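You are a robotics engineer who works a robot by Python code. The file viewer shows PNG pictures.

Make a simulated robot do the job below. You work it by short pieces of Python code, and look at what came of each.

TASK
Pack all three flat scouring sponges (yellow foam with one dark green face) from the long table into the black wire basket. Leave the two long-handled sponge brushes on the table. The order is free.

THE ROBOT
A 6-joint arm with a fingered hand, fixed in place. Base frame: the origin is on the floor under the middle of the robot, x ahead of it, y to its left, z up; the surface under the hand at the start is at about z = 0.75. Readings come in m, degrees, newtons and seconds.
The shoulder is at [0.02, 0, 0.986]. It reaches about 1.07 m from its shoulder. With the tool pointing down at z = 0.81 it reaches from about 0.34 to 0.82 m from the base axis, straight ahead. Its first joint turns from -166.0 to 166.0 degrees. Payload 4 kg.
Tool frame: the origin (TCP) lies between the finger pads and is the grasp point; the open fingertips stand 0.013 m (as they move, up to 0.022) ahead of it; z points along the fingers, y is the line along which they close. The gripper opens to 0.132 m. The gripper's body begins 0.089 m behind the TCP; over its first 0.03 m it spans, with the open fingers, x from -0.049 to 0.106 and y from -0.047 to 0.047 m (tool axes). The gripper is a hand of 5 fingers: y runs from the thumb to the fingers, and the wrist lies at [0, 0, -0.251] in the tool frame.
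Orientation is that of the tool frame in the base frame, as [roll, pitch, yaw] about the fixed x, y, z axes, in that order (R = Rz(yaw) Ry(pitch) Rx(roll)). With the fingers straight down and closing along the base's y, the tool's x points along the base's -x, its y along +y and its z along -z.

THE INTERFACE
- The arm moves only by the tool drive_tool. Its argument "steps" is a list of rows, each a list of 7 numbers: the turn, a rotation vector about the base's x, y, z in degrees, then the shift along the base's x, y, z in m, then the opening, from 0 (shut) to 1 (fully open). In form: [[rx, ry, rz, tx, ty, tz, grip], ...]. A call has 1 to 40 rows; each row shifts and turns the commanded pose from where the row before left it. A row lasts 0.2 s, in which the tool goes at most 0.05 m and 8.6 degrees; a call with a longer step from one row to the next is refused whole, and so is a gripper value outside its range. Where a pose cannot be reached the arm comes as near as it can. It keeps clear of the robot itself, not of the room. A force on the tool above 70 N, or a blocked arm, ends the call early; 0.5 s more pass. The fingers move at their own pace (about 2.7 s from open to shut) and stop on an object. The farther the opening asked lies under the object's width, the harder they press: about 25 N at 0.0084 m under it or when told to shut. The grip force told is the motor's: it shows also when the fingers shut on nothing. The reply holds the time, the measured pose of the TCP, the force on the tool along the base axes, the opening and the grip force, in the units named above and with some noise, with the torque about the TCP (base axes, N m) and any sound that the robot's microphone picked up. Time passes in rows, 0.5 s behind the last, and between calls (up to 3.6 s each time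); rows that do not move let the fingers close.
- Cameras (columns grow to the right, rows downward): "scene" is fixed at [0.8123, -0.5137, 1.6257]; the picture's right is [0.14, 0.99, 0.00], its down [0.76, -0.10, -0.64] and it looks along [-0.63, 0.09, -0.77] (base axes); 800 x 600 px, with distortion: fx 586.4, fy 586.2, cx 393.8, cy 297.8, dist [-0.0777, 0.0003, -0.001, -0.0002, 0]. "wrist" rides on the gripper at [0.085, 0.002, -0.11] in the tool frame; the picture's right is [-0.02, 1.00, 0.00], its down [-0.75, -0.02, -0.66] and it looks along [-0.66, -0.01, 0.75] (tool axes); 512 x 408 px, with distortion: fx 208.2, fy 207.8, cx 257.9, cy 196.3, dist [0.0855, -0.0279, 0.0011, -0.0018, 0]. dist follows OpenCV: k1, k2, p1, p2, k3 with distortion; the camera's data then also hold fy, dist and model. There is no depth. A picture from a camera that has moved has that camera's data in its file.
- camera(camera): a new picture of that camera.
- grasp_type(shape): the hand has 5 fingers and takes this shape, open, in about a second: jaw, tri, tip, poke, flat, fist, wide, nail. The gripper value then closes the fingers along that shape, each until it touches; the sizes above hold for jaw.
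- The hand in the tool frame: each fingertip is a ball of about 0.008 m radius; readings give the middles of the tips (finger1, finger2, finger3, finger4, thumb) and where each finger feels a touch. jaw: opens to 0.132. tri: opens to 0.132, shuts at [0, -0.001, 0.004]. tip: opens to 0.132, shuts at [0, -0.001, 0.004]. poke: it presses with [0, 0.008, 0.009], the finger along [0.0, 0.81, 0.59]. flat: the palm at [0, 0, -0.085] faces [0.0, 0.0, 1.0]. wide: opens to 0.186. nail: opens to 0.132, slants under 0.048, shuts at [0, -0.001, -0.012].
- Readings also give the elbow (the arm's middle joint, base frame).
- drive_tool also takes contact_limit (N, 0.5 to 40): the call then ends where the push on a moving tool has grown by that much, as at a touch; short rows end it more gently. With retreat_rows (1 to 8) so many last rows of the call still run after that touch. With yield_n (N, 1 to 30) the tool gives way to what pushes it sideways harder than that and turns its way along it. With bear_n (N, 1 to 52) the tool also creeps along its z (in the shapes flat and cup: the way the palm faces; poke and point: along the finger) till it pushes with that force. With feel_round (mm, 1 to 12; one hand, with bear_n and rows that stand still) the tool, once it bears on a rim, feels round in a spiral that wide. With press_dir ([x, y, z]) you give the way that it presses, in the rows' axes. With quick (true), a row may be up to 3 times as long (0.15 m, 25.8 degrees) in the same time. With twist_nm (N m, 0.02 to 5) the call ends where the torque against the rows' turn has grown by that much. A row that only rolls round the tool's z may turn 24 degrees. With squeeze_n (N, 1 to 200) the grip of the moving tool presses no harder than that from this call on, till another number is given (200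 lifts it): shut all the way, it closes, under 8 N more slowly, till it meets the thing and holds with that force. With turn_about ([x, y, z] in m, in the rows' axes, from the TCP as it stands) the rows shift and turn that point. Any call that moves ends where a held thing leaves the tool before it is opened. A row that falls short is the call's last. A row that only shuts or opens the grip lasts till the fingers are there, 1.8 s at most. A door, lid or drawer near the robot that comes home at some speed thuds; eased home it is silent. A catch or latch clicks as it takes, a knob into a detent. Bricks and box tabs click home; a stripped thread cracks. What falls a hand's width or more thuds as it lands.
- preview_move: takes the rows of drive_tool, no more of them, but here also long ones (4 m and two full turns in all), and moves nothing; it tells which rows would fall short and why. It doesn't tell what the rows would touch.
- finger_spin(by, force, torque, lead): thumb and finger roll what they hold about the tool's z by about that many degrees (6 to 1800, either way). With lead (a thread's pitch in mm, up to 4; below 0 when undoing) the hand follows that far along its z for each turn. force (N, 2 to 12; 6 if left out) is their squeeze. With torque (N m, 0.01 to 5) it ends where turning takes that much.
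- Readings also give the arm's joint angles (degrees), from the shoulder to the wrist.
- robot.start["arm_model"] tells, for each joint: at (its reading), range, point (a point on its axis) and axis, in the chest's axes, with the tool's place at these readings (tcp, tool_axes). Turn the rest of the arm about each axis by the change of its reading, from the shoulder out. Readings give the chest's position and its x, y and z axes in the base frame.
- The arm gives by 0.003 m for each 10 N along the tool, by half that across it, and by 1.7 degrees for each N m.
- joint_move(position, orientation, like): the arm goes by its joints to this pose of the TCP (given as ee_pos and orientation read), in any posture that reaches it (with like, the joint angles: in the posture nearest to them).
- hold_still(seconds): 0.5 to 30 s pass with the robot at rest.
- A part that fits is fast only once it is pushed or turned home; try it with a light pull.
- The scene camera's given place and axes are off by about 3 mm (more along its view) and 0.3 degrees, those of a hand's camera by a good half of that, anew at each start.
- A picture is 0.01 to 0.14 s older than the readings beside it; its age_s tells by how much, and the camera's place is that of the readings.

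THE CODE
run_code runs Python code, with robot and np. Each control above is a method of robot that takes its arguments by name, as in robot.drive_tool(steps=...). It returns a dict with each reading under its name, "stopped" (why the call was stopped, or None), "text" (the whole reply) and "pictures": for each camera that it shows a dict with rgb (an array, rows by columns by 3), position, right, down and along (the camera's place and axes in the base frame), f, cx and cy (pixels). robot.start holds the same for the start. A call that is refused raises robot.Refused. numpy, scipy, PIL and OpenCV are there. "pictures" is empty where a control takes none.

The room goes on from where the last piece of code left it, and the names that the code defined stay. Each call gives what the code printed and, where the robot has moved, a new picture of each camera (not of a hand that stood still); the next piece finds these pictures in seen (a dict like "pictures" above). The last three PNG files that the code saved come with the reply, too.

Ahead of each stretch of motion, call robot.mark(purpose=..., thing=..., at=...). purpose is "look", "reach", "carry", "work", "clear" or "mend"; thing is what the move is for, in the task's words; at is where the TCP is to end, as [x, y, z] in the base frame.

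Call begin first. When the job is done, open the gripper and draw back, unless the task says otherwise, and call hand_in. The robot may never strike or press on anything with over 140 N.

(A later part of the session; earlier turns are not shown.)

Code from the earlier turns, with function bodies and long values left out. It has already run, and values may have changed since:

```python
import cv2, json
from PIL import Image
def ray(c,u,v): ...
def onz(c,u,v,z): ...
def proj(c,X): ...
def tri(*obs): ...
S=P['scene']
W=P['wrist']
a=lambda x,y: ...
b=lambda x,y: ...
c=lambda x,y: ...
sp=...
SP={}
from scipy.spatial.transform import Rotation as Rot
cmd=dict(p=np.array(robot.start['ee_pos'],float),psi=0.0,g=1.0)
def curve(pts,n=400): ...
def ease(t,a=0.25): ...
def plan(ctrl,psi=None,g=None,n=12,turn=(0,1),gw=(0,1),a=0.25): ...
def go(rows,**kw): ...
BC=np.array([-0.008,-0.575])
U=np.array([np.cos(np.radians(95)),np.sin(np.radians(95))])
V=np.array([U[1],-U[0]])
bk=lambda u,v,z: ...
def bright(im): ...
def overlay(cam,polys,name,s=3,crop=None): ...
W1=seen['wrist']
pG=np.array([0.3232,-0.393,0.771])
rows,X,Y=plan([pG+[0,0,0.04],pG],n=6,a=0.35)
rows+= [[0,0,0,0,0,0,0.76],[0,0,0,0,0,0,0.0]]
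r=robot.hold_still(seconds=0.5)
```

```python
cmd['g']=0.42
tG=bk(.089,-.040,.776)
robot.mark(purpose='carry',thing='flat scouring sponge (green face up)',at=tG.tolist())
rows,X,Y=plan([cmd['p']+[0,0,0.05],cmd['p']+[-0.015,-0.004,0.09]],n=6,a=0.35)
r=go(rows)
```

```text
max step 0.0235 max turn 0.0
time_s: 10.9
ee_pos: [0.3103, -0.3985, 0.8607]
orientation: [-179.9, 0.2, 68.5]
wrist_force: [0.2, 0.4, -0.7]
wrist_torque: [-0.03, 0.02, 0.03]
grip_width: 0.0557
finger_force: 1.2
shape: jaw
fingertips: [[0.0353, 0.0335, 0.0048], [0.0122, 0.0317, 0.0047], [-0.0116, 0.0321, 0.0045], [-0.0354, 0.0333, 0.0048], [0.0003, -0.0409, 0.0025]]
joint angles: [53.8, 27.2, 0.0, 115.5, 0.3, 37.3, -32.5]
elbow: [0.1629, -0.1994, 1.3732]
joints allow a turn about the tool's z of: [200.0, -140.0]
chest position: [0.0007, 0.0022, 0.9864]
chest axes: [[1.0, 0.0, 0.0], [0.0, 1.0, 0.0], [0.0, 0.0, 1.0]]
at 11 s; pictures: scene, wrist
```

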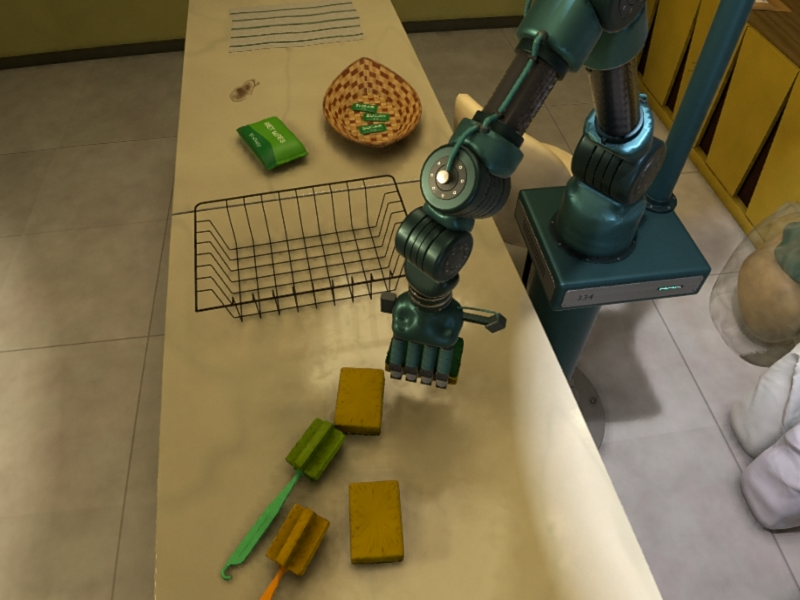

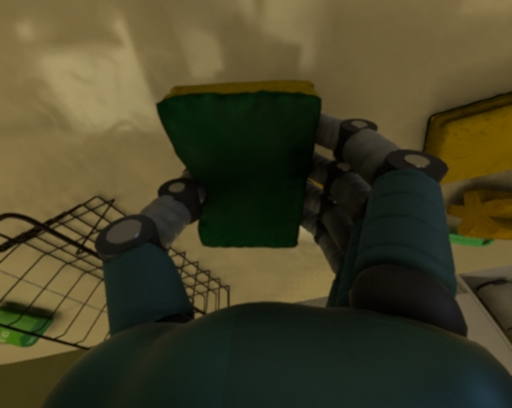

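```python
def toolR(r): return Rot.from_euler('xyz',r['orientation'],degrees=True).as_matrix()
R0=toolR(robot.start);p0=np.array(robot.start['ee_pos'])
def onx(u,v,x):
    o,d=ray(W,u,v);o=R0.T@(o-p0);d=R0.T@d;return o+d*(x-o[0])/d[0]
print('thumb tip',R0.T@(tri((S,*b(600,281)),(W,*c(428,555)))[0]-p0))
print('thumb joint',R0.T@(tri((S,*b(641,175)),(W,*c(400,700)))[0]-p0))
for x in (0.010,0.012,0.014):
    print(x,'open',onx(130,231,x),onx(102,240,x),'| .76',onx(114,235,x),onx(84,247,x),'| .42',onx(123,234,x),onx(96,244,x))
    print('   dip .76',onx(150,187,x),onx(131,193,x))
for x in (0.044,0.046):
    print(x,'finger open',onx(440,165,x),onx(472,175,x),'.76',onx(446,165,x),onx(481,177,x),'.42',onx(417,159,x),onx(447,168,x))
print(onx(160,103,0.055),onx(322,99,0.055))
```

```text
thumb tip [-0.0008 -0.0757  0.003 ]
thumb joint [ 0.0001 -0.06   -0.0382]
0.01 open [ 0.01   -0.059  -0.0461] [ 0.01   -0.0687 -0.0507] | .76 [ 0.01   -0.065  -0.0481] [ 0.01   -0.0741 -0.0541] | .42 [ 0.01   -0.0613 -0.0477] [ 0.01   -0.07   -0.0528]
   dip .76 [ 0.01   -0.0627 -0.0136] [ 0.01   -0.071  -0.0188]
0.012 open [ 0.012  -0.0574 -0.0478] [ 0.012  -0.0668 -0.0523] | .76 [ 0.012  -0.0632 -0.0498] [ 0.012  -0.0721 -0.0556] | .42 [ 0.012  -0.0597 -0.0494] [ 0.012  -0.0681 -0.0543]
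   dip .76 [ 0.012  -0.061  -0.0162] [ 0.012  -0.0691 -0.0212]
0.014 open [ 0.014  -0.0558 -0.0495] [ 0.014  -0.065  -0.0539] | .76 [ 0.014  -0.0615 -0.0514] [ 0.014  -0.0701 -0.0571] | .42 [ 0.014 -0.058 -0.051] [ 0.014  -0.0662 -0.0558]
   dip .76 [ 0.014  -0.0593 -0.0187] [ 0.014  -0.0671 -0.0236]
0.044 finger open [ 0.044   0.0617 -0.0478] [ 0.044   0.0674 -0.0538] .76 [ 0.044   0.0635 -0.0479] [ 0.044   0.0691 -0.055 ] .42 [ 0.044   0.0567 -0.0437] [ 0.044   0.0627 -0.0497]
0.046 finger open [ 0.046   0.0588 -0.0508] [ 0.046   0.0642 -0.0565] .76 [ 0.046   0.0605 -0.0509] [ 0.046   0.0659 -0.0576] .42 [ 0.046   0.054  -0.0469] [ 0.046   0.0597 -0.0526]
[ 0.055  -0.0428 -0.0107] [ 0.055   0.0294 -0.0092]
at 11 s; pictures: none, as the robot has not moved
```

```python
tG=bk(.089,-.044,.776)
robot.mark(purpose='carry',thing='flat scouring sponge (green face up)',at=tG.tolist())
h=np.r_[tG[:2],0.872]
rows,X,Y=plan([[0.27,-0.412,0.925],[0.10,-0.452,0.935],h+[0.01,0.002,0.06],h],psi=-85,n=15,turn=(0,0.85))
print(X)
r=go(rows)
W2=seen['wrist'] if not r['pictures'] else r['pictures'].get('wrist')
```

```text
max step 0.038 max turn 2.43
[[ 0.3082 -0.397   0.861 ]
 [ 0.3056 -0.398   0.8652]
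 [ 0.2966 -0.4012  0.8771]
 [ 0.2787 -0.407   0.8938]
 [ 0.2491 -0.4154  0.9107]
 [ 0.214  -0.4246  0.9217]
 [ 0.1777 -0.4336  0.9277]
 [ 0.1409 -0.4425  0.9306]
 [ 0.104  -0.4513  0.9318]
 [ 0.0671 -0.4601  0.9321]
 [ 0.0302 -0.469   0.9305]
 [-0.0062 -0.4777  0.9243]
 [-0.0372 -0.485   0.9099]
 [-0.0533 -0.4888  0.8911]
 [-0.0586 -0.49    0.877 ]
 [-0.0596 -0.4902  0.872 ]]
time_s: 14.5
ee_pos: [-0.0605, -0.4911, 0.871]
orientation: [179.8, 0.0, 95.0]
wrist_force: [0.1, 0.3, -0.1]
wrist_torque: [0.0, 0.0, -0.01]
grip_width: 0.0556
finger_force: 1.7
shape: jaw
fingertips: [[0.0353, 0.0335, 0.0048], [0.0122, 0.0317, 0.0047], [-0.0116, 0.0321, 0.0045], [-0.0354, 0.0333, 0.0048], [0.0003, -0.0409, 0.0025]]
joint angles: [99.3, 26.6, 0.0, 114.1, -0.2, 39.4, -104.1]
elbow: [-0.0193, -0.2356, 1.3734]
joints allow a turn about the tool's z of: [270.0, -60.0]
chest position: [0.0007, 0.0022, 0.9864]
chest axes: [[1.0, 0.0, 0.0], [0.0, 1.0, 0.0], [0.0, 0.0, 1.0]]
at 14 s; pictures: scene, wrist
```

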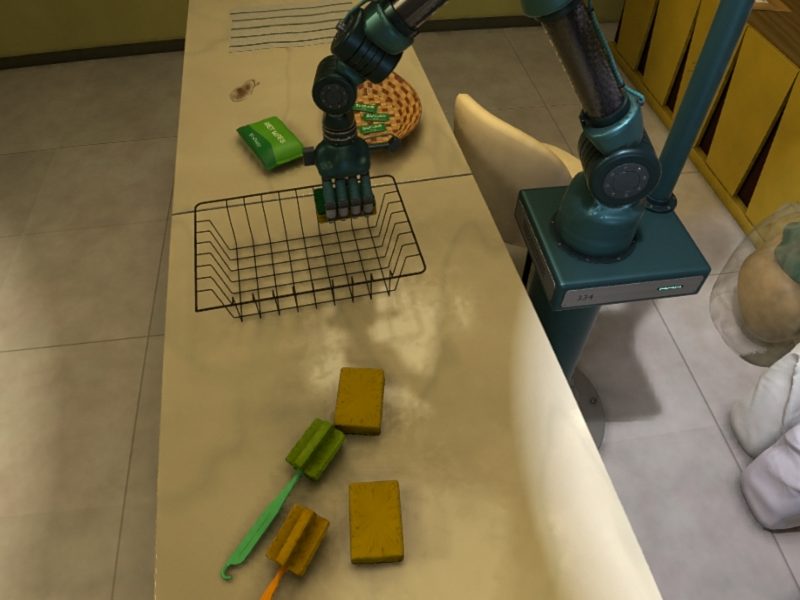

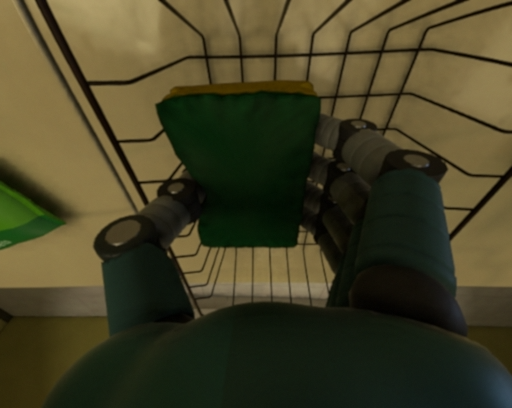

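```python
W2=seen['wrist']
rect=lambda u0,u1,v0,v1,z:[bk(u0,v0,z),bk(u1,v0,z),bk(u1,v1,z),bk(u0,v1,z)]
overlay(W2,[rect(-.156,.156,-.105,.105,.753),rect(-.178,.178,-.12,.12,.841),rect(-.205,.205,-.143,.143,.8435),rect(.034,.144,-.088,-.014,.754)],'a.png')
uv=lambda X:np.array([(X[:2]-BC)@U,(X[:2]-BC)@V,X[2]])
for n,p,z in [('far floor bend w9',(187,57),.753),('knee w9',(130,81),.841),('rim w9',(89,83),.8435),('knee w8',(150,140),.841),('end bend 1',(205,37),.753),('end bend 4',(313,32),.753)]:
    print(n,uv(onz(W2,*p,z)))
```

```text
far floor bend w9 [ 0.142  -0.1065  0.753 ]
knee w9 [ 0.1426 -0.118   0.841 ]
rim w9 [ 0.142  -0.1401  0.8435]
knee w8 [ 0.1058 -0.1205  0.841 ]
end bend 1 [ 0.1558 -0.0876  0.753 ]
end bend 4 [0.1573 0.0041 0.753 ]
at 14 s; pictures: a.png
```

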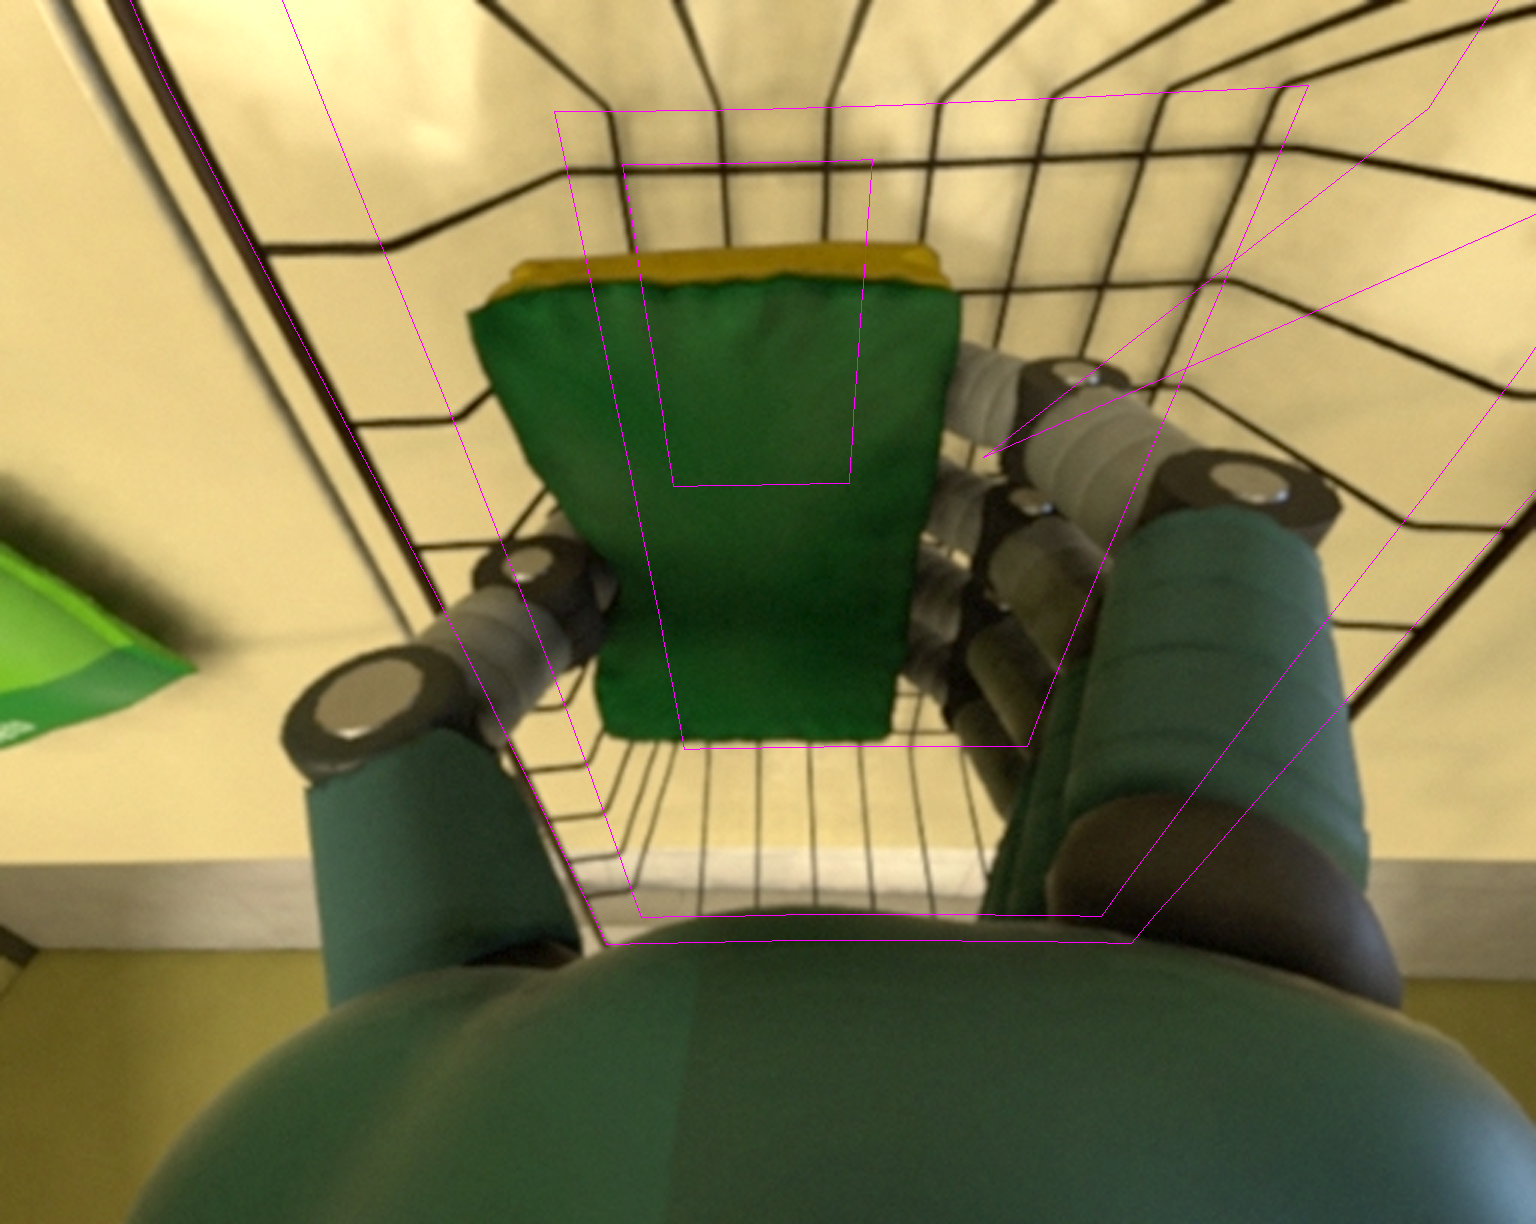

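```python
tG=bk(.089,-.042,.7765)
rows,X,Y=plan([tG+[0,0,0.05],tG],n=7,a=0.35)
r=go(rows)
if r['stopped'] is None and np.linalg.norm(r['wrist_force'])<4:
    robot.mark(purpose='clear',thing='flat scouring sponge (green face up)',at=tG.tolist())
    r=go([[0,0,0,0,0,0,0.68]])
```

```text
max step 0.021 max turn 0.0
time_s: 16.4
ee_pos: [-0.0565, -0.4915, 0.7773]
orientation: [179.8, 0.0, 95.0]
wrist_force: [0.1, 0.0, -0.3]
wrist_torque: [-0.01, -0.03, -0.01]
grip_width: 0.0561
finger_force: 2.6
shape: jaw
fingertips: [[0.0353, 0.0335, 0.0048], [0.0122, 0.0317, 0.0047], [-0.0116, 0.0321, 0.0045], [-0.0355, 0.0338, 0.0054], [0.0002, -0.0417, 0.0034]]
joint angles: [99.0, 36.2, 0.0, 117.1, -0.2, 26.8, -103.9]
elbow: [-0.0271, -0.297, 1.3318]
joints allow a turn about the tool's z of: [270.0, -60.0]
chest position: [0.0007, 0.0022, 0.9864]
chest axes: [[1.0, 0.0, 0.0], [0.0, 1.0, 0.0], [0.0, 0.0, 1.0]]
time_s: 17.6
ee_pos: [-0.0565, -0.4914, 0.7776]
orientation: [179.8, 0.0, 95.0]
wrist_force: [0.0, 0.1, 0.4]
mean force: [0.05, 0.16, 0.2]
wrist_torque: [0.01, -0.02, 0.02]
grip_width: 0.0893
finger_force: 0.0
shape: jaw
fingertips: [[0.0348, 0.0524, 0.0056], [0.013, 0.0527, 0.0052], [-0.0116, 0.0534, 0.0047], [-0.0353, 0.0527, 0.0046], [-0.0004, -0.0537, 0.0032]]
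joint angles: [99.0, 36.1, 0.0, 117.2, -0.2, 26.8, -103.9]
elbow: [-0.0271, -0.297, 1.3318]
joints allow a turn about the tool's z of: [270.0, -60.0]
chest position: [0.0007, 0.0022, 0.9864]
chest axes: [[1.0, 0.0, 0.0], [0.0, 1.0, 0.0], [0.0, 0.0, 1.0]]
at 18 s; pictures: scene, wrist
```

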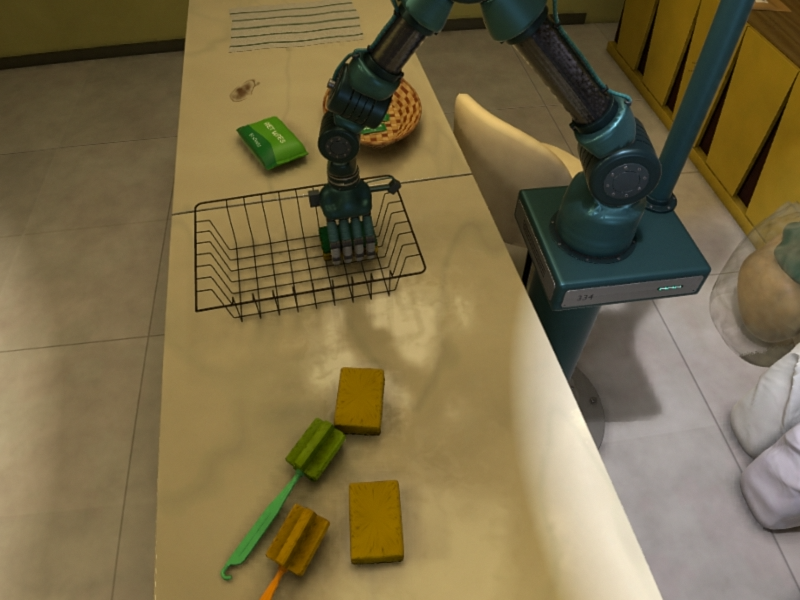

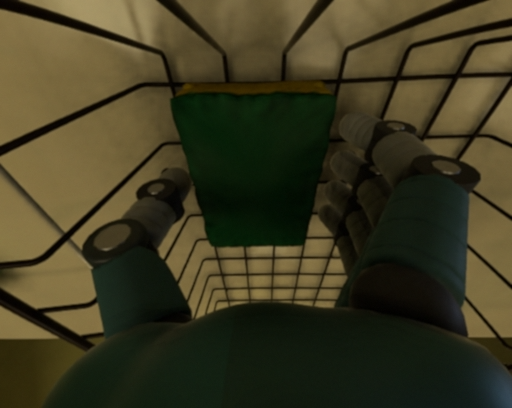

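```python
for k,v in sp.items(): SP[k]=np.array([onz(S,*p,.782) for p in v]);print(k,SP[k].mean(0))
pA=np.r_[SP['A'].mean(0)[:2],0.771]
h=pA+[0,0,0.075];p=cmd['p'].copy()
rows,X,Y=plan([p+[0,0,0.07],p+[0,0,0.15],[0.12,-0.497,0.94],h+[-0.01,0,0.085],h],psi=-10.8,g=0.74,n=19,turn=(0.28,0.95),gw=(0.35,0.7),a=0.2)
print(np.c_[X,Y])
robot.mark(purpose='reach',thing='flat scouring sponge (beside the green brush)',at=pA.tolist())
r=go(rows)
```

```text
A [ 0.3174 -0.5024  0.782 ]
G [ 0.3226 -0.3926  0.782 ]
C [ 0.5209 -0.5007  0.782 ]
max step 0.0351 max turn 6.86
[[ -0.0576  -0.49     0.7765 -85.    ]
 [ -0.0576  -0.49     0.7811 -85.    ]
 [ -0.0576  -0.49     0.795  -85.    ]
 [ -0.0573  -0.49     0.8181 -85.    ]
 [ -0.0554  -0.4901   0.8501 -85.    ]
 [ -0.0472  -0.4904   0.8841 -85.    ]
 [ -0.0252  -0.4913   0.9108 -84.1697]
 [  0.0069  -0.4925   0.9245 -79.9321]
 [  0.0413  -0.4938   0.931  -73.1693]
 [  0.0763  -0.4951   0.9341 -66.312 ]
 [  0.1113  -0.4963   0.9353 -59.4546]
 [  0.1464  -0.4975   0.9355 -52.5973]
 [  0.1814  -0.4986   0.9345 -45.7399]
 [  0.2163  -0.4997   0.9311 -38.8826]
 [  0.2505  -0.5007   0.9232 -32.0252]
 [  0.2819  -0.5016   0.9079 -25.1679]
 [  0.3041  -0.5022   0.885  -18.3105]
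 [  0.3137  -0.5024   0.8641 -12.7796]
 [  0.3167  -0.5024   0.8506 -10.8045]
 [  0.3174  -0.5024   0.846  -10.8   ]]
time_s: 21.7
ee_pos: [0.3166, -0.5036, 0.8446]
orientation: [179.8, -0.1, 169.1]
wrist_force: [0.4, 0.5, 0.4]
wrist_torque: [-0.03, 0.02, 0.0]
grip_width: 0.096
finger_force: 0.1
shape: jaw
fingertips: [[0.0355, 0.0563, 0.0044], [0.0115, 0.0557, 0.0046], [-0.012, 0.0564, 0.0057], [-0.0356, 0.0557, 0.0059], [0.0001, -0.0592, 0.0029]]
joint angles: [59.4, 37.1, 0.0, 98.5, -0.1, 44.5, -138.5]
elbow: [0.1773, -0.2639, 1.3247]
joints allow a turn about the tool's z of: [310.0, -30.0]
chest position: [0.0007, 0.0022, 0.9864]
chest axes: [[1.0, 0.0, 0.0], [0.0, 1.0, 0.0], [0.0, 0.0, 1.0]]
at 22 s; pictures: scene, wrist
```

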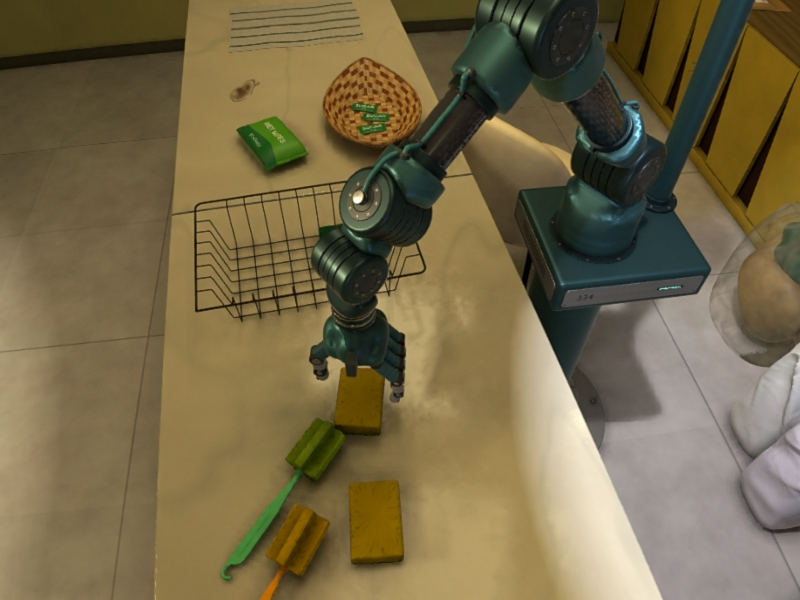

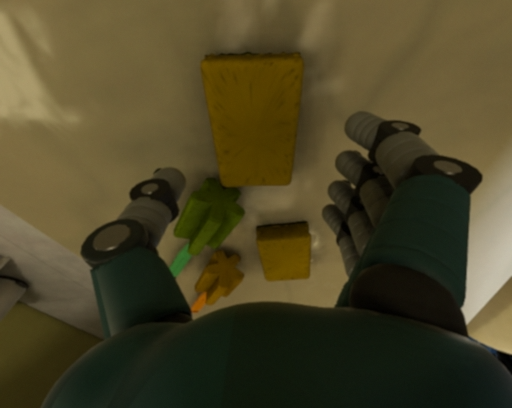

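```python
W3=seen['wrist']
overlay(W3,[SP['A'],SP['C']],'a.png',s=5,crop=(130,30,380,320))
X=np.array([onz(W3,*p,.782) for p in [(201,60),(304,58),(291,185),(221,186)]]);print(X,X.mean(0))
for p,q in zip(sp['A'],[(201,60),(304,58),(291,185),(221,186)]): print(tri((S,*p),(W3,*q)))
```

```text
[[ 0.2513 -0.5292  0.782 ]
 [ 0.265  -0.4594  0.782 ]
 [ 0.3739 -0.4796  0.782 ]
 [ 0.3595 -0.5522  0.782 ]] [ 0.3124 -0.5051  0.782 ]
(array([ 0.2523, -0.5294,  0.776 ]), [np.float64(0.00129222686009675), np.float64(0.0012922268600967749)])
(array([ 0.2662, -0.4572,  0.7748]), [np.float64(0.001074221405165838), np.float64(0.0010742214051658258)])
(array([ 0.3765, -0.4778,  0.7788]), [np.float64(0.0016783940430659659), np.float64(0.001678394043065903)])
(array([ 0.3617, -0.551 ,  0.7793]), [np.float64(0.002248574625231887), np.float64(0.00224857462523184)])
at 22 s; pictures: a.png
```

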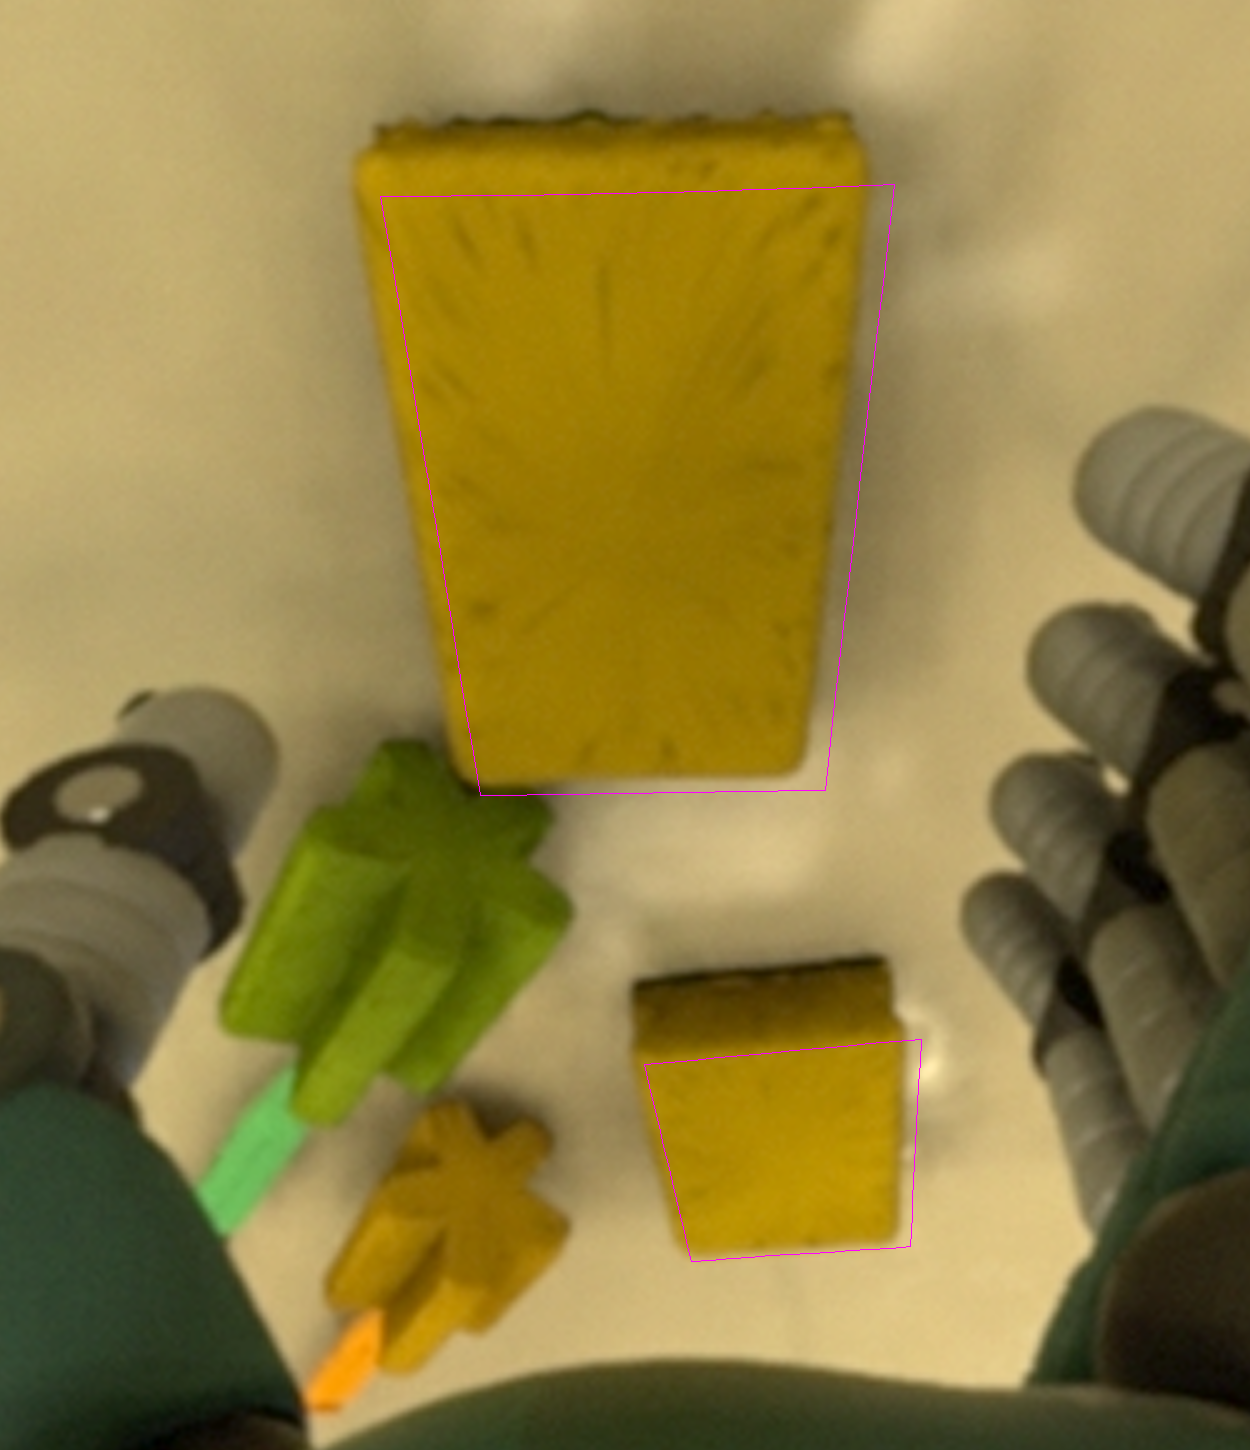

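```python
pA=np.array([0.3148,-0.5008,0.7705])
robot.mark(purpose='reach',thing='flat scouring sponge (beside the green brush)',at=pA.tolist())
rows,X,Y=plan([pA+[0,0,0.04],pA],n=6,a=0.35)
rows+= [[0,0,0,0,0,0,0.41]]
r=go(rows,squeeze_n=12)
```

```text
max step 0.0193 max turn 0.0
time_s: 25.0
ee_pos: [0.3148, -0.5023, 0.7706]
orientation: [179.8, -0.1, 169.1]
wrist_force: [1.1, -0.1, 0.1]
wrist_torque: [-0.02, -0.01, -0.01]
grip_width: 0.0523
finger_force: 6.5
shape: jaw
fingertips: [[0.0345, 0.0321, 0.0049], [0.012, 0.0318, 0.0052], [-0.0112, 0.0312, 0.0045], [-0.035, 0.0304, 0.005], [0.0007, -0.0384, 0.0016]]
joint angles: [59.6, 43.4, 0.0, 100.9, -0.1, 35.9, -138.6]
elbow: [0.1942, -0.2944, 1.2861]
joints allow a turn about the tool's z of: [310.0, -30.0]
chest position: [0.0007, 0.0022, 0.9864]
chest axes: [[1.0, 0.0, 0.0], [0.0, 1.0, 0.0], [0.0, 0.0, 1.0]]
at 25 s; pictures: scene, wrist
```

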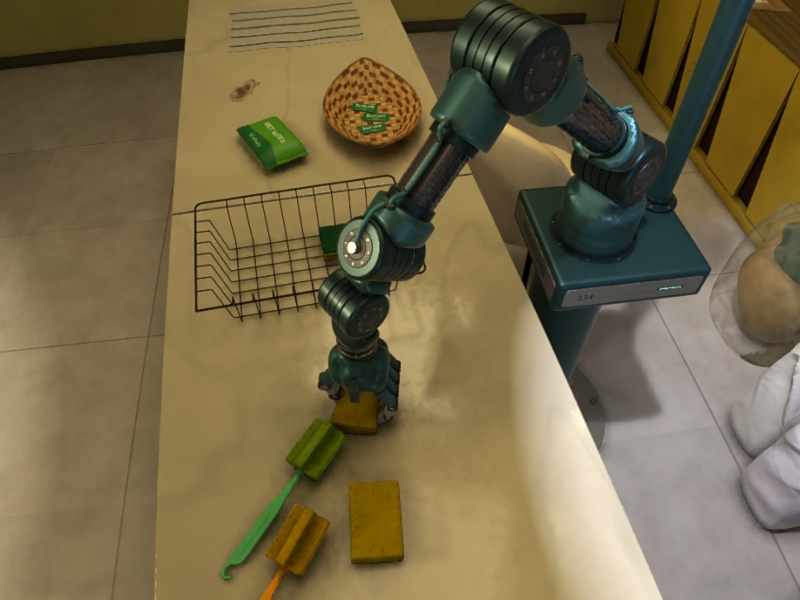

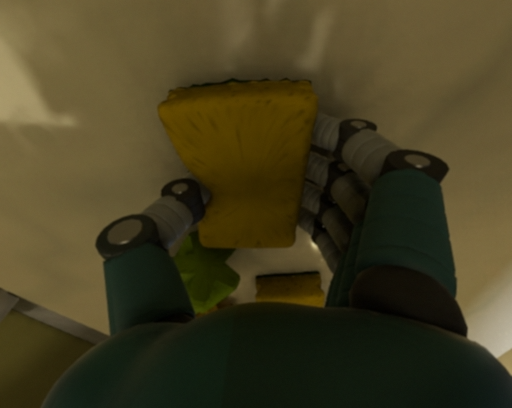

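```python
tA=bk(-.089,-.042,.776)
robot.mark(purpose='carry',thing='flat scouring sponge (beside the green brush)',at=tA.tolist())
h=np.r_[tA[:2],0.872];p=cmd['p'].copy()
rows,X,Y=plan([p+[-0.012,0.006,0.05],p+[-0.02,0.0,0.15],[0.13,-0.585,0.945],h+[0.01,0.003,0.07],h],psi=-85,n=20,turn=(0.25,0.92),a=0.2)
print(np.c_[X,Y])
r=go(rows)
```

```text
max step 0.033 max turn 6.51
[[  0.3148  -0.5008   0.7705 -10.8   ]
 [  0.3139  -0.5003   0.7745 -10.8   ]
 [  0.3112  -0.4992   0.7865 -10.8   ]
 [  0.307   -0.4981   0.8066 -10.8   ]
 [  0.3007  -0.4984   0.8348 -10.8   ]
 [  0.2909  -0.5022   0.8659 -10.8   ]
 [  0.275   -0.5104   0.8934 -12.4205]
 [  0.2516  -0.5226   0.913  -17.2821]
 [  0.2244  -0.5366   0.9249 -23.7964]
 [  0.1957  -0.5512   0.932  -30.3109]
 [  0.1666  -0.566    0.9364 -36.8254]
 [  0.1372  -0.5807   0.939  -43.3399]
 [  0.1077  -0.5954   0.9406 -49.8543]
 [  0.0782  -0.61     0.9411 -56.3688]
 [  0.0487  -0.6245   0.9396 -62.8833]
 [  0.0194  -0.6388   0.9346 -69.3978]
 [ -0.0084  -0.6522   0.9235 -75.9123]
 [ -0.0287  -0.6617   0.9056 -81.8238]
 [ -0.0382  -0.6659   0.8879 -84.7407]
 [ -0.0414  -0.6671   0.8761 -85.    ]
 [ -0.0421  -0.6673   0.872  -85.    ]]
time_s: 29.5
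ee_pos: [-0.0425, -0.6664, 0.8716]
orientation: [-179.9, 0.1, 95.1]
wrist_force: [-0.3, 0.2, 0.8]
wrist_torque: [-0.01, -0.01, -0.01]
grip_width: 0.0544
finger_force: 0.8
shape: jaw
fingertips: [[0.0352, 0.0303, 0.006], [0.0112, 0.0301, 0.0051], [-0.0118, 0.0306, 0.0055], [-0.0349, 0.0299, 0.0059], [0.0, -0.0428, 0.003]]
joint angles: [95.3, 44.5, 0.0, 78.2, 0.2, 57.3, -100.5]
elbow: [-0.0145, -0.3479, 1.2813]
joints allow a turn about the tool's z of: [270.0, -70.0]
chest position: [0.0007, 0.0022, 0.9864]
chest axes: [[1.0, 0.0, 0.0], [0.0, 1.0, 0.0], [0.0, 0.0, 1.0]]
at 30 s; pictures: scene, wrist
```

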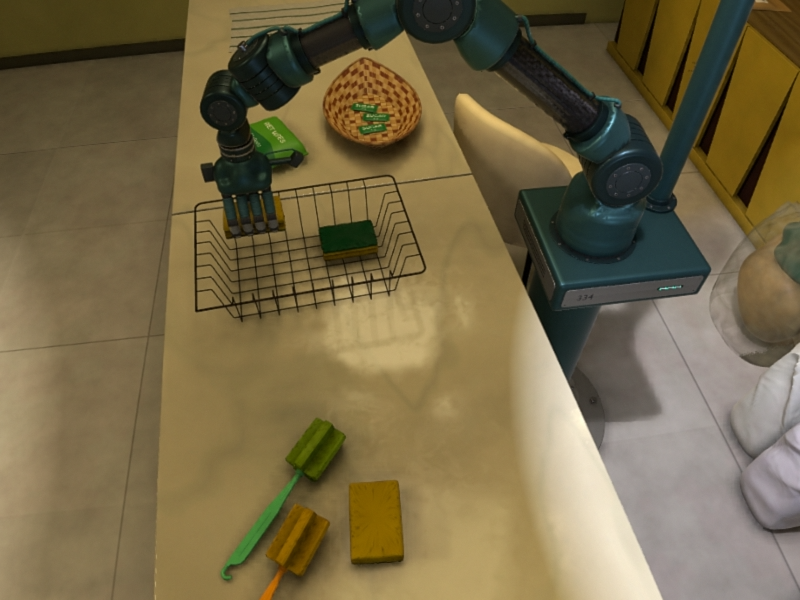

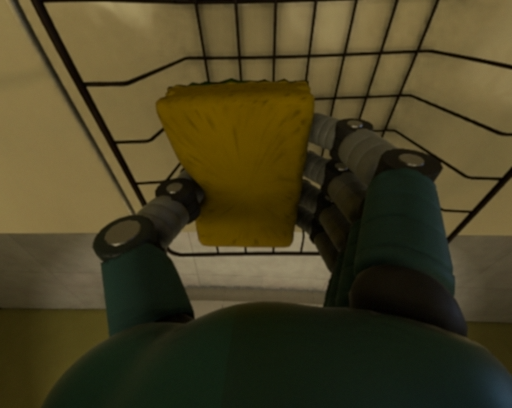

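```python
tA=bk(-.089,-.042,.7755)
rows,X,Y=plan([tA+[0,0,0.05],tA],n=7,a=0.35)
r=go(rows)
if r['stopped'] is None and np.linalg.norm(r['wrist_force'])<4:
    robot.mark(purpose='clear',thing='flat scouring sponge (second)',at=tA.tolist())
    r=go([[0,0,0,0,0,0,0.68]])
```

```text
max step 0.0212 max turn 0.0
time_s: 31.3
ee_pos: [-0.0408, -0.6668, 0.776]
orientation: [-179.9, 0.1, 95.1]
wrist_force: [0.9, 0.1, 1.0]
wrist_torque: [0.01, 0.01, -0.01]
grip_width: 0.0544
finger_force: 0.5
shape: jaw
fingertips: [[0.0352, 0.0303, 0.006], [0.0112, 0.0301, 0.0051], [-0.0118, 0.0306, 0.0055], [-0.0349, 0.0299, 0.0059], [0.0, -0.0428, 0.003]]
joint angles: [95.2, 51.3, 0.0, 81.2, 0.2, 47.5, -100.4]
elbow: [-0.0138, -0.3788, 1.2371]
joints allow a turn about the tool's z of: [270.0, -70.0]
chest position: [0.0007, 0.0022, 0.9864]
chest axes: [[1.0, 0.0, 0.0], [0.0, 1.0, 0.0], [0.0, 0.0, 1.0]]
time_s: 32.5
ee_pos: [-0.0408, -0.6667, 0.7758]
orientation: [-179.9, 0.1, 95.1]
wrist_force: [-0.3, 0.6, -0.3]
mean force: [0.11, 0.03, 0.12]
wrist_torque: [0.01, -0.01, 0.0]
grip_width: 0.0889
finger_force: 0.0
shape: jaw
fingertips: [[0.0357, 0.0531, 0.0054], [0.0117, 0.0533, 0.0049], [-0.0121, 0.0523, 0.0049], [-0.0351, 0.0528, 0.0043], [0.0005, -0.0547, 0.003]]
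joint angles: [95.2, 51.3, 0.0, 81.2, 0.2, 47.5, -100.5]
elbow: [-0.0138, -0.3788, 1.2371]
joints allow a turn about the tool's z of: [270.0, -70.0]
chest position: [0.0007, 0.0022, 0.9864]
chest axes: [[1.0, 0.0, 0.0], [0.0, 1.0, 0.0], [0.0, 0.0, 1.0]]
at 33 s; pictures: scene, wrist
```

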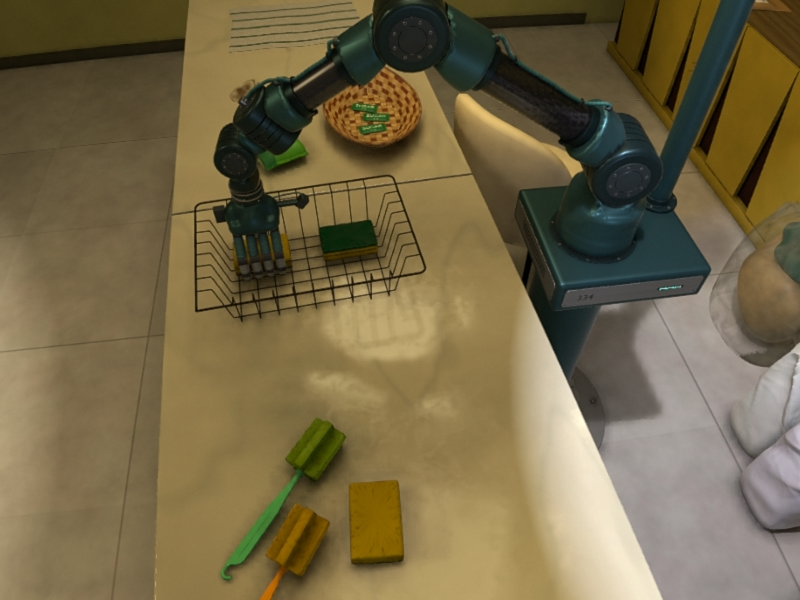

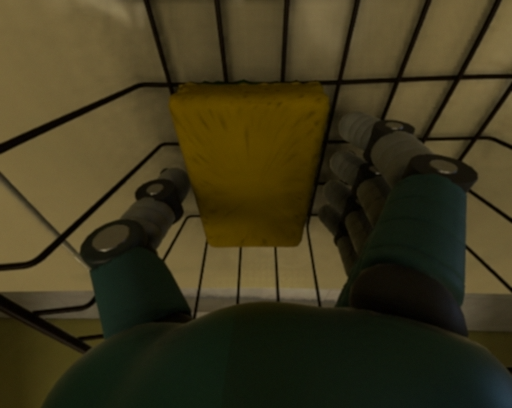

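```python
d=lambda x,y:(130+(x+.5)/5-.5,30+(y+.5)/5-.5)
print('ob corner',tri((S,*a(520,728)),(W3,*d(570,1225))))
print('gb corner',tri((S,*a(583,380)),(W3,*d(573,912))))
print('ob low fin',onz(W3,*d(552,1140),.755),onz(W3,*d(535,1118),.75))
for p,q in zip(sp['C'],[d(636,1055),d(903,1035),d(900,1243),d(678,1252)]): print(tri((S,*p),(W3,*q)))
S2=seen['scene']
overlay(S2,[rect(-.156,.156,-.105,.105,.753),rect(.034,.144,-.08,-.006,.786)],'a.png',s=5,crop=(180,160,440,330))
```

```text
ob corner (array([ 0.5217, -0.5674,  0.7932]), [np.float64(0.0017322356493466623), np.float64(0.0017322356493466187)])
gb corner (array([ 0.3901, -0.533 ,  0.795 ]), [np.float64(0.0012531285429761099), np.float64(0.0012531285429760457)])
ob low fin [ 0.5339 -0.5807  0.755 ] [ 0.5274 -0.5853  0.75  ]
(array([ 0.4628, -0.535 ,  0.7795]), [np.float64(0.0008996678580030575), np.float64(0.0008996678580031065)])
(array([ 0.468 , -0.4619,  0.7805]), [np.float64(0.002211980949242736), np.float64(0.0022119809492426156)])
(array([ 0.5778, -0.4697,  0.7808]), [np.float64(0.0015155711293773206), np.float64(0.0015155711293773793)])
(array([ 0.5719, -0.543 ,  0.779 ]), [np.float64(0.0020164107403257223), np.float64(0.002016410740325514)])
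at 33 s; pictures: a.png
```

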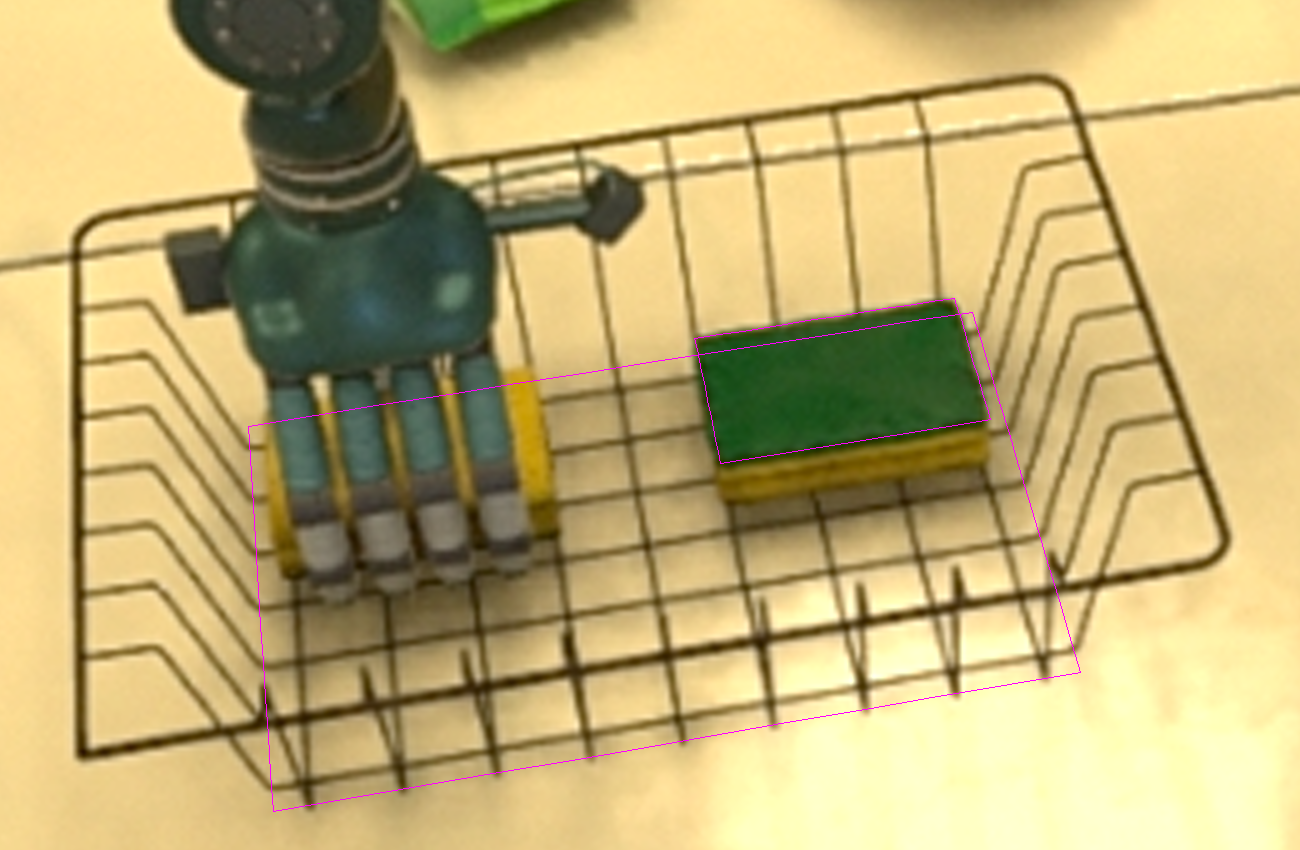

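```python
pC=np.array([0.508,-0.4975,0.7705])
h=pC+[0,0,0.075];p=cmd['p'].copy()
rows,X,Y=plan([p+[0,0,0.07],p+[0,0,0.155],[0.23,-0.585,0.945],h+[-0.015,-0.004,0.085],h],psi=-3.8,g=0.71,n=21,turn=(0.24,0.95),gw=(0.4,0.41),a=0.2)
print(np.c_[X,Y])
robot.mark(purpose='reach',thing='flat scouring sponge (beside the orange brush)',at=pC.tolist())
r=go(rows)
```

```text
max step 0.0429 max turn 6.41
[[ -0.0421  -0.6673   0.7755 -85.    ]
 [ -0.0421  -0.6673   0.7806 -85.    ]
 [ -0.042   -0.6673   0.7959 -85.    ]
 [ -0.0414  -0.6671   0.8215 -85.    ]
 [ -0.0374  -0.6659   0.857  -85.    ]
 [ -0.0193  -0.6604   0.8947 -85.    ]
 [  0.0154  -0.6499   0.9171 -83.6799]
 [  0.0551  -0.6379   0.9281 -79.4973]
 [  0.0957  -0.6255   0.934  -73.1998]
 [  0.1367  -0.613    0.9372 -66.7927]
 [  0.1777  -0.6004   0.9387 -60.3856]
 [  0.2187  -0.5877   0.9391 -53.9786]
 [  0.2597  -0.5749   0.9388 -47.5715]
 [  0.3007  -0.5621   0.9378 -41.1644]
 [  0.3416  -0.5493   0.9353 -34.7574]
 [  0.3823  -0.5365   0.9304 -28.3503]
 [  0.4224  -0.524    0.9217 -21.9432]
 [  0.4604  -0.512    0.9066 -15.5362]
 [  0.488   -0.5035   0.8857  -9.2467]
 [  0.502   -0.4992   0.8649  -5.0927]
 [  0.507   -0.4978   0.8505  -3.8   ]
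 [  0.508   -0.4975   0.8455  -3.8   ]]
time_s: 37.1
ee_pos: [0.5074, -0.4988, 0.8445]
orientation: [-179.9, 0.1, 176.2]
wrist_force: [1.4, 1.0, -0.5]
wrist_torque: [-0.01, -0.02, 0.0]
grip_width: 0.0915
finger_force: 0.0
shape: jaw
fingertips: [[0.0352, 0.0548, 0.006], [0.012, 0.0553, 0.0051], [-0.0121, 0.0537, 0.005], [-0.0346, 0.0549, 0.0042], [-0.0001, -0.0571, 0.0034]]
joint angles: [45.7, 49.5, 0.0, 72.1, -0.1, 58.2, -131.8]
elbow: [0.2821, -0.2666, 1.248]
joints allow a turn about the tool's z of: [300.0, -40.0]
chest position: [0.0007, 0.0022, 0.9864]
chest axes: [[1.0, 0.0, 0.0], [0.0, 1.0, 0.0], [0.0, 0.0, 1.0]]
at 37 s; pictures: scene, wrist
```

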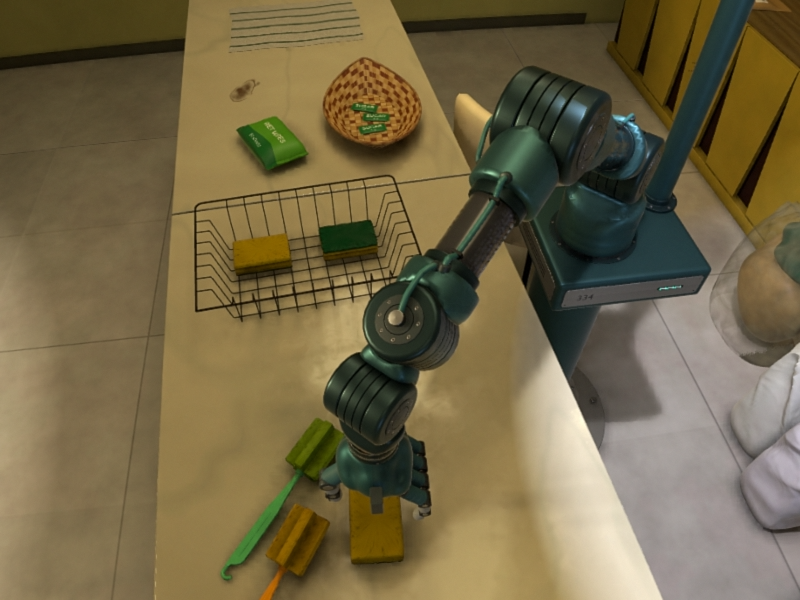

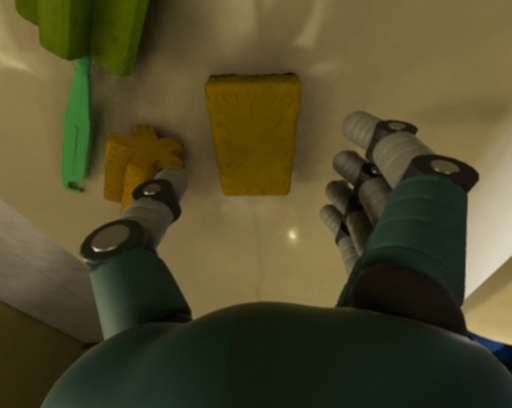

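```python
W4=seen['wrist']
X=np.array([onz(W4,*p,.780) for p in [(205,83),(301,80),(290,195),(222,196)]]);print(X,X.mean(0))
Rt=toolR(r);pt=np.array(r['ee_pos'])*[1,1,0]+[0,0,.7705]
foot=lambda z:[ (pt+Rt@np.array([x,y,0]))*[1,1,0]+[0,0,z] for x,y in [(-.011,-.049),(.011,-.049),(.011,-.068),(-.011,-.068)]]
print(np.array(foot(.793)))
overlay(W4,[foot(.793),foot(.757)],'a.png',s=6,crop=(90,60,320,230))
print(onz(W4,184,163,.793))
```

```text
[[ 0.4607 -0.5347  0.78  ]
 [ 0.4648 -0.4632  0.78  ]
 [ 0.5782 -0.4693  0.78  ]
 [ 0.573  -0.5453  0.78  ]] [ 0.5192 -0.5031  0.78  ]
[[ 0.5151 -0.5484  0.793 ]
 [ 0.4932 -0.547   0.793 ]
 [ 0.4919 -0.5659  0.793 ]
 [ 0.5139 -0.5674  0.793 ]]
[ 0.5197 -0.5673  0.793 ]
at 37 s; pictures: a.png
```

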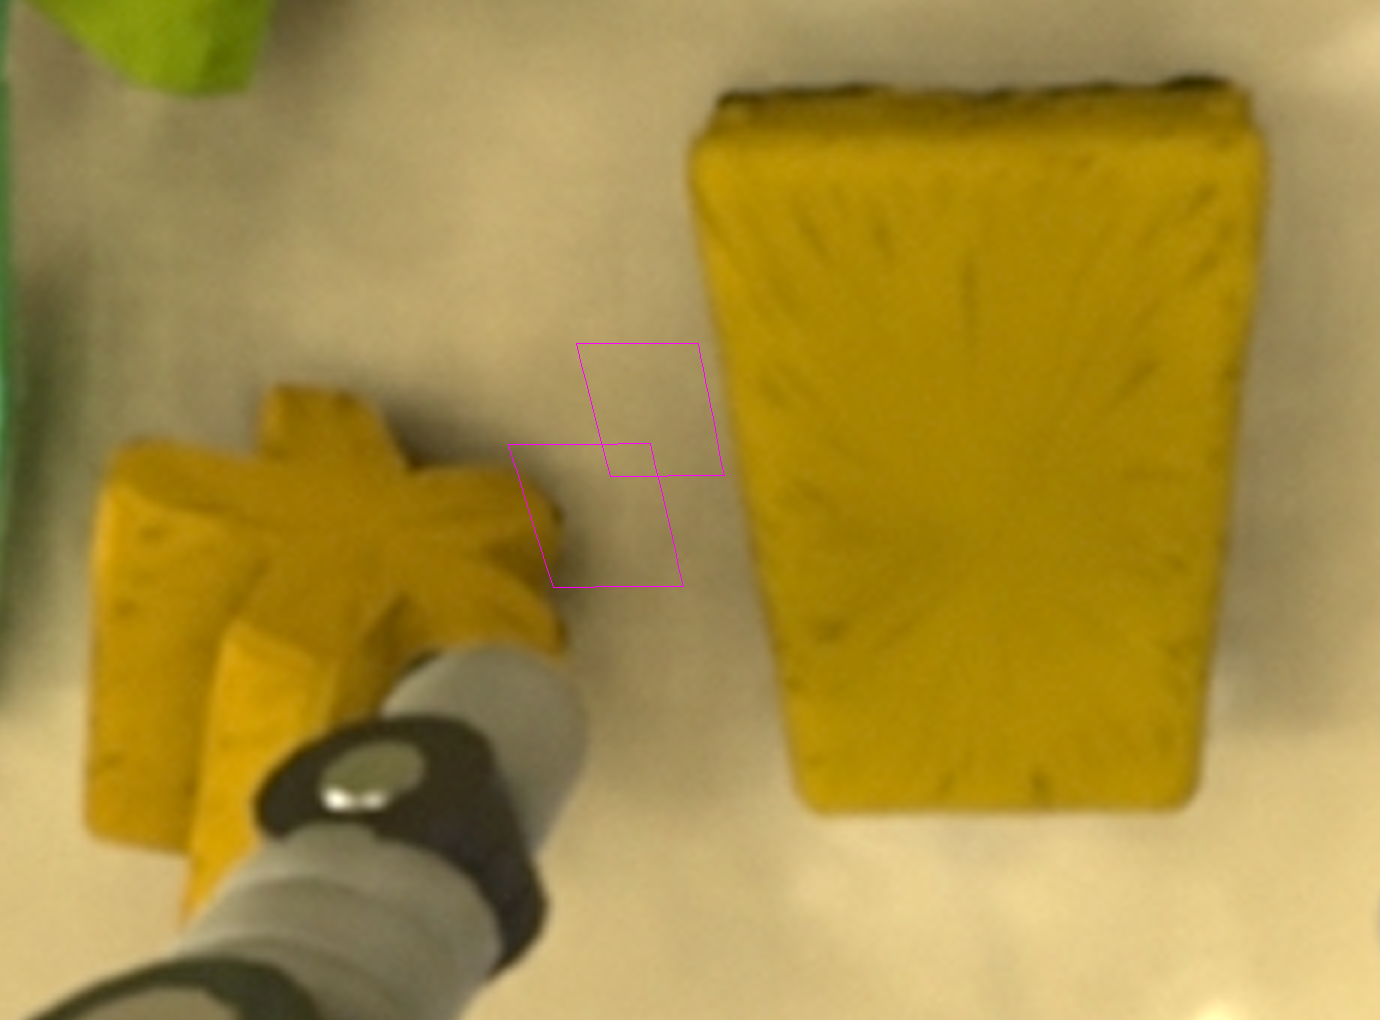

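```python
pC=np.array([0.507,-0.496,0.7705])
robot.mark(purpose='reach',thing='flat scouring sponge (beside the orange brush)',at=pC.tolist())
rows,X,Y=plan([pC+[0,0,0.045],pC],n=6,a=0.35)
rows+= [[0,0,0,0,0,0,0.41]]
r=go(rows,squeeze_n=12)
```

```text
max step 0.0192 max turn 0.0
time_s: 40.0
ee_pos: [0.5082, -0.4958, 0.7706]
orientation: [-179.9, 0.2, 176.2]
wrist_force: [-0.4, 0.5, 0.3]
wrist_torque: [0.01, 0.04, 0.0]
grip_width: 0.0599
finger_force: 11.4
shape: jaw
fingertips: [[0.0349, 0.0353, 0.0044], [0.0123, 0.0354, 0.0053], [-0.0118, 0.0345, 0.0048], [-0.0352, 0.0341, 0.0041], [-0.0002, -0.0431, 0.0031]]
joint angles: [45.5, 54.5, 0.0, 74.7, -0.1, 50.6, -131.6]
elbow: [0.2972, -0.2831, 1.215]
joints allow a turn about the tool's z of: [300.0, -40.0]
chest position: [0.0007, 0.0022, 0.9864]
chest axes: [[1.0, 0.0, 0.0], [0.0, 1.0, 0.0], [0.0, 0.0, 1.0]]
at 40 s; pictures: scene, wrist
```

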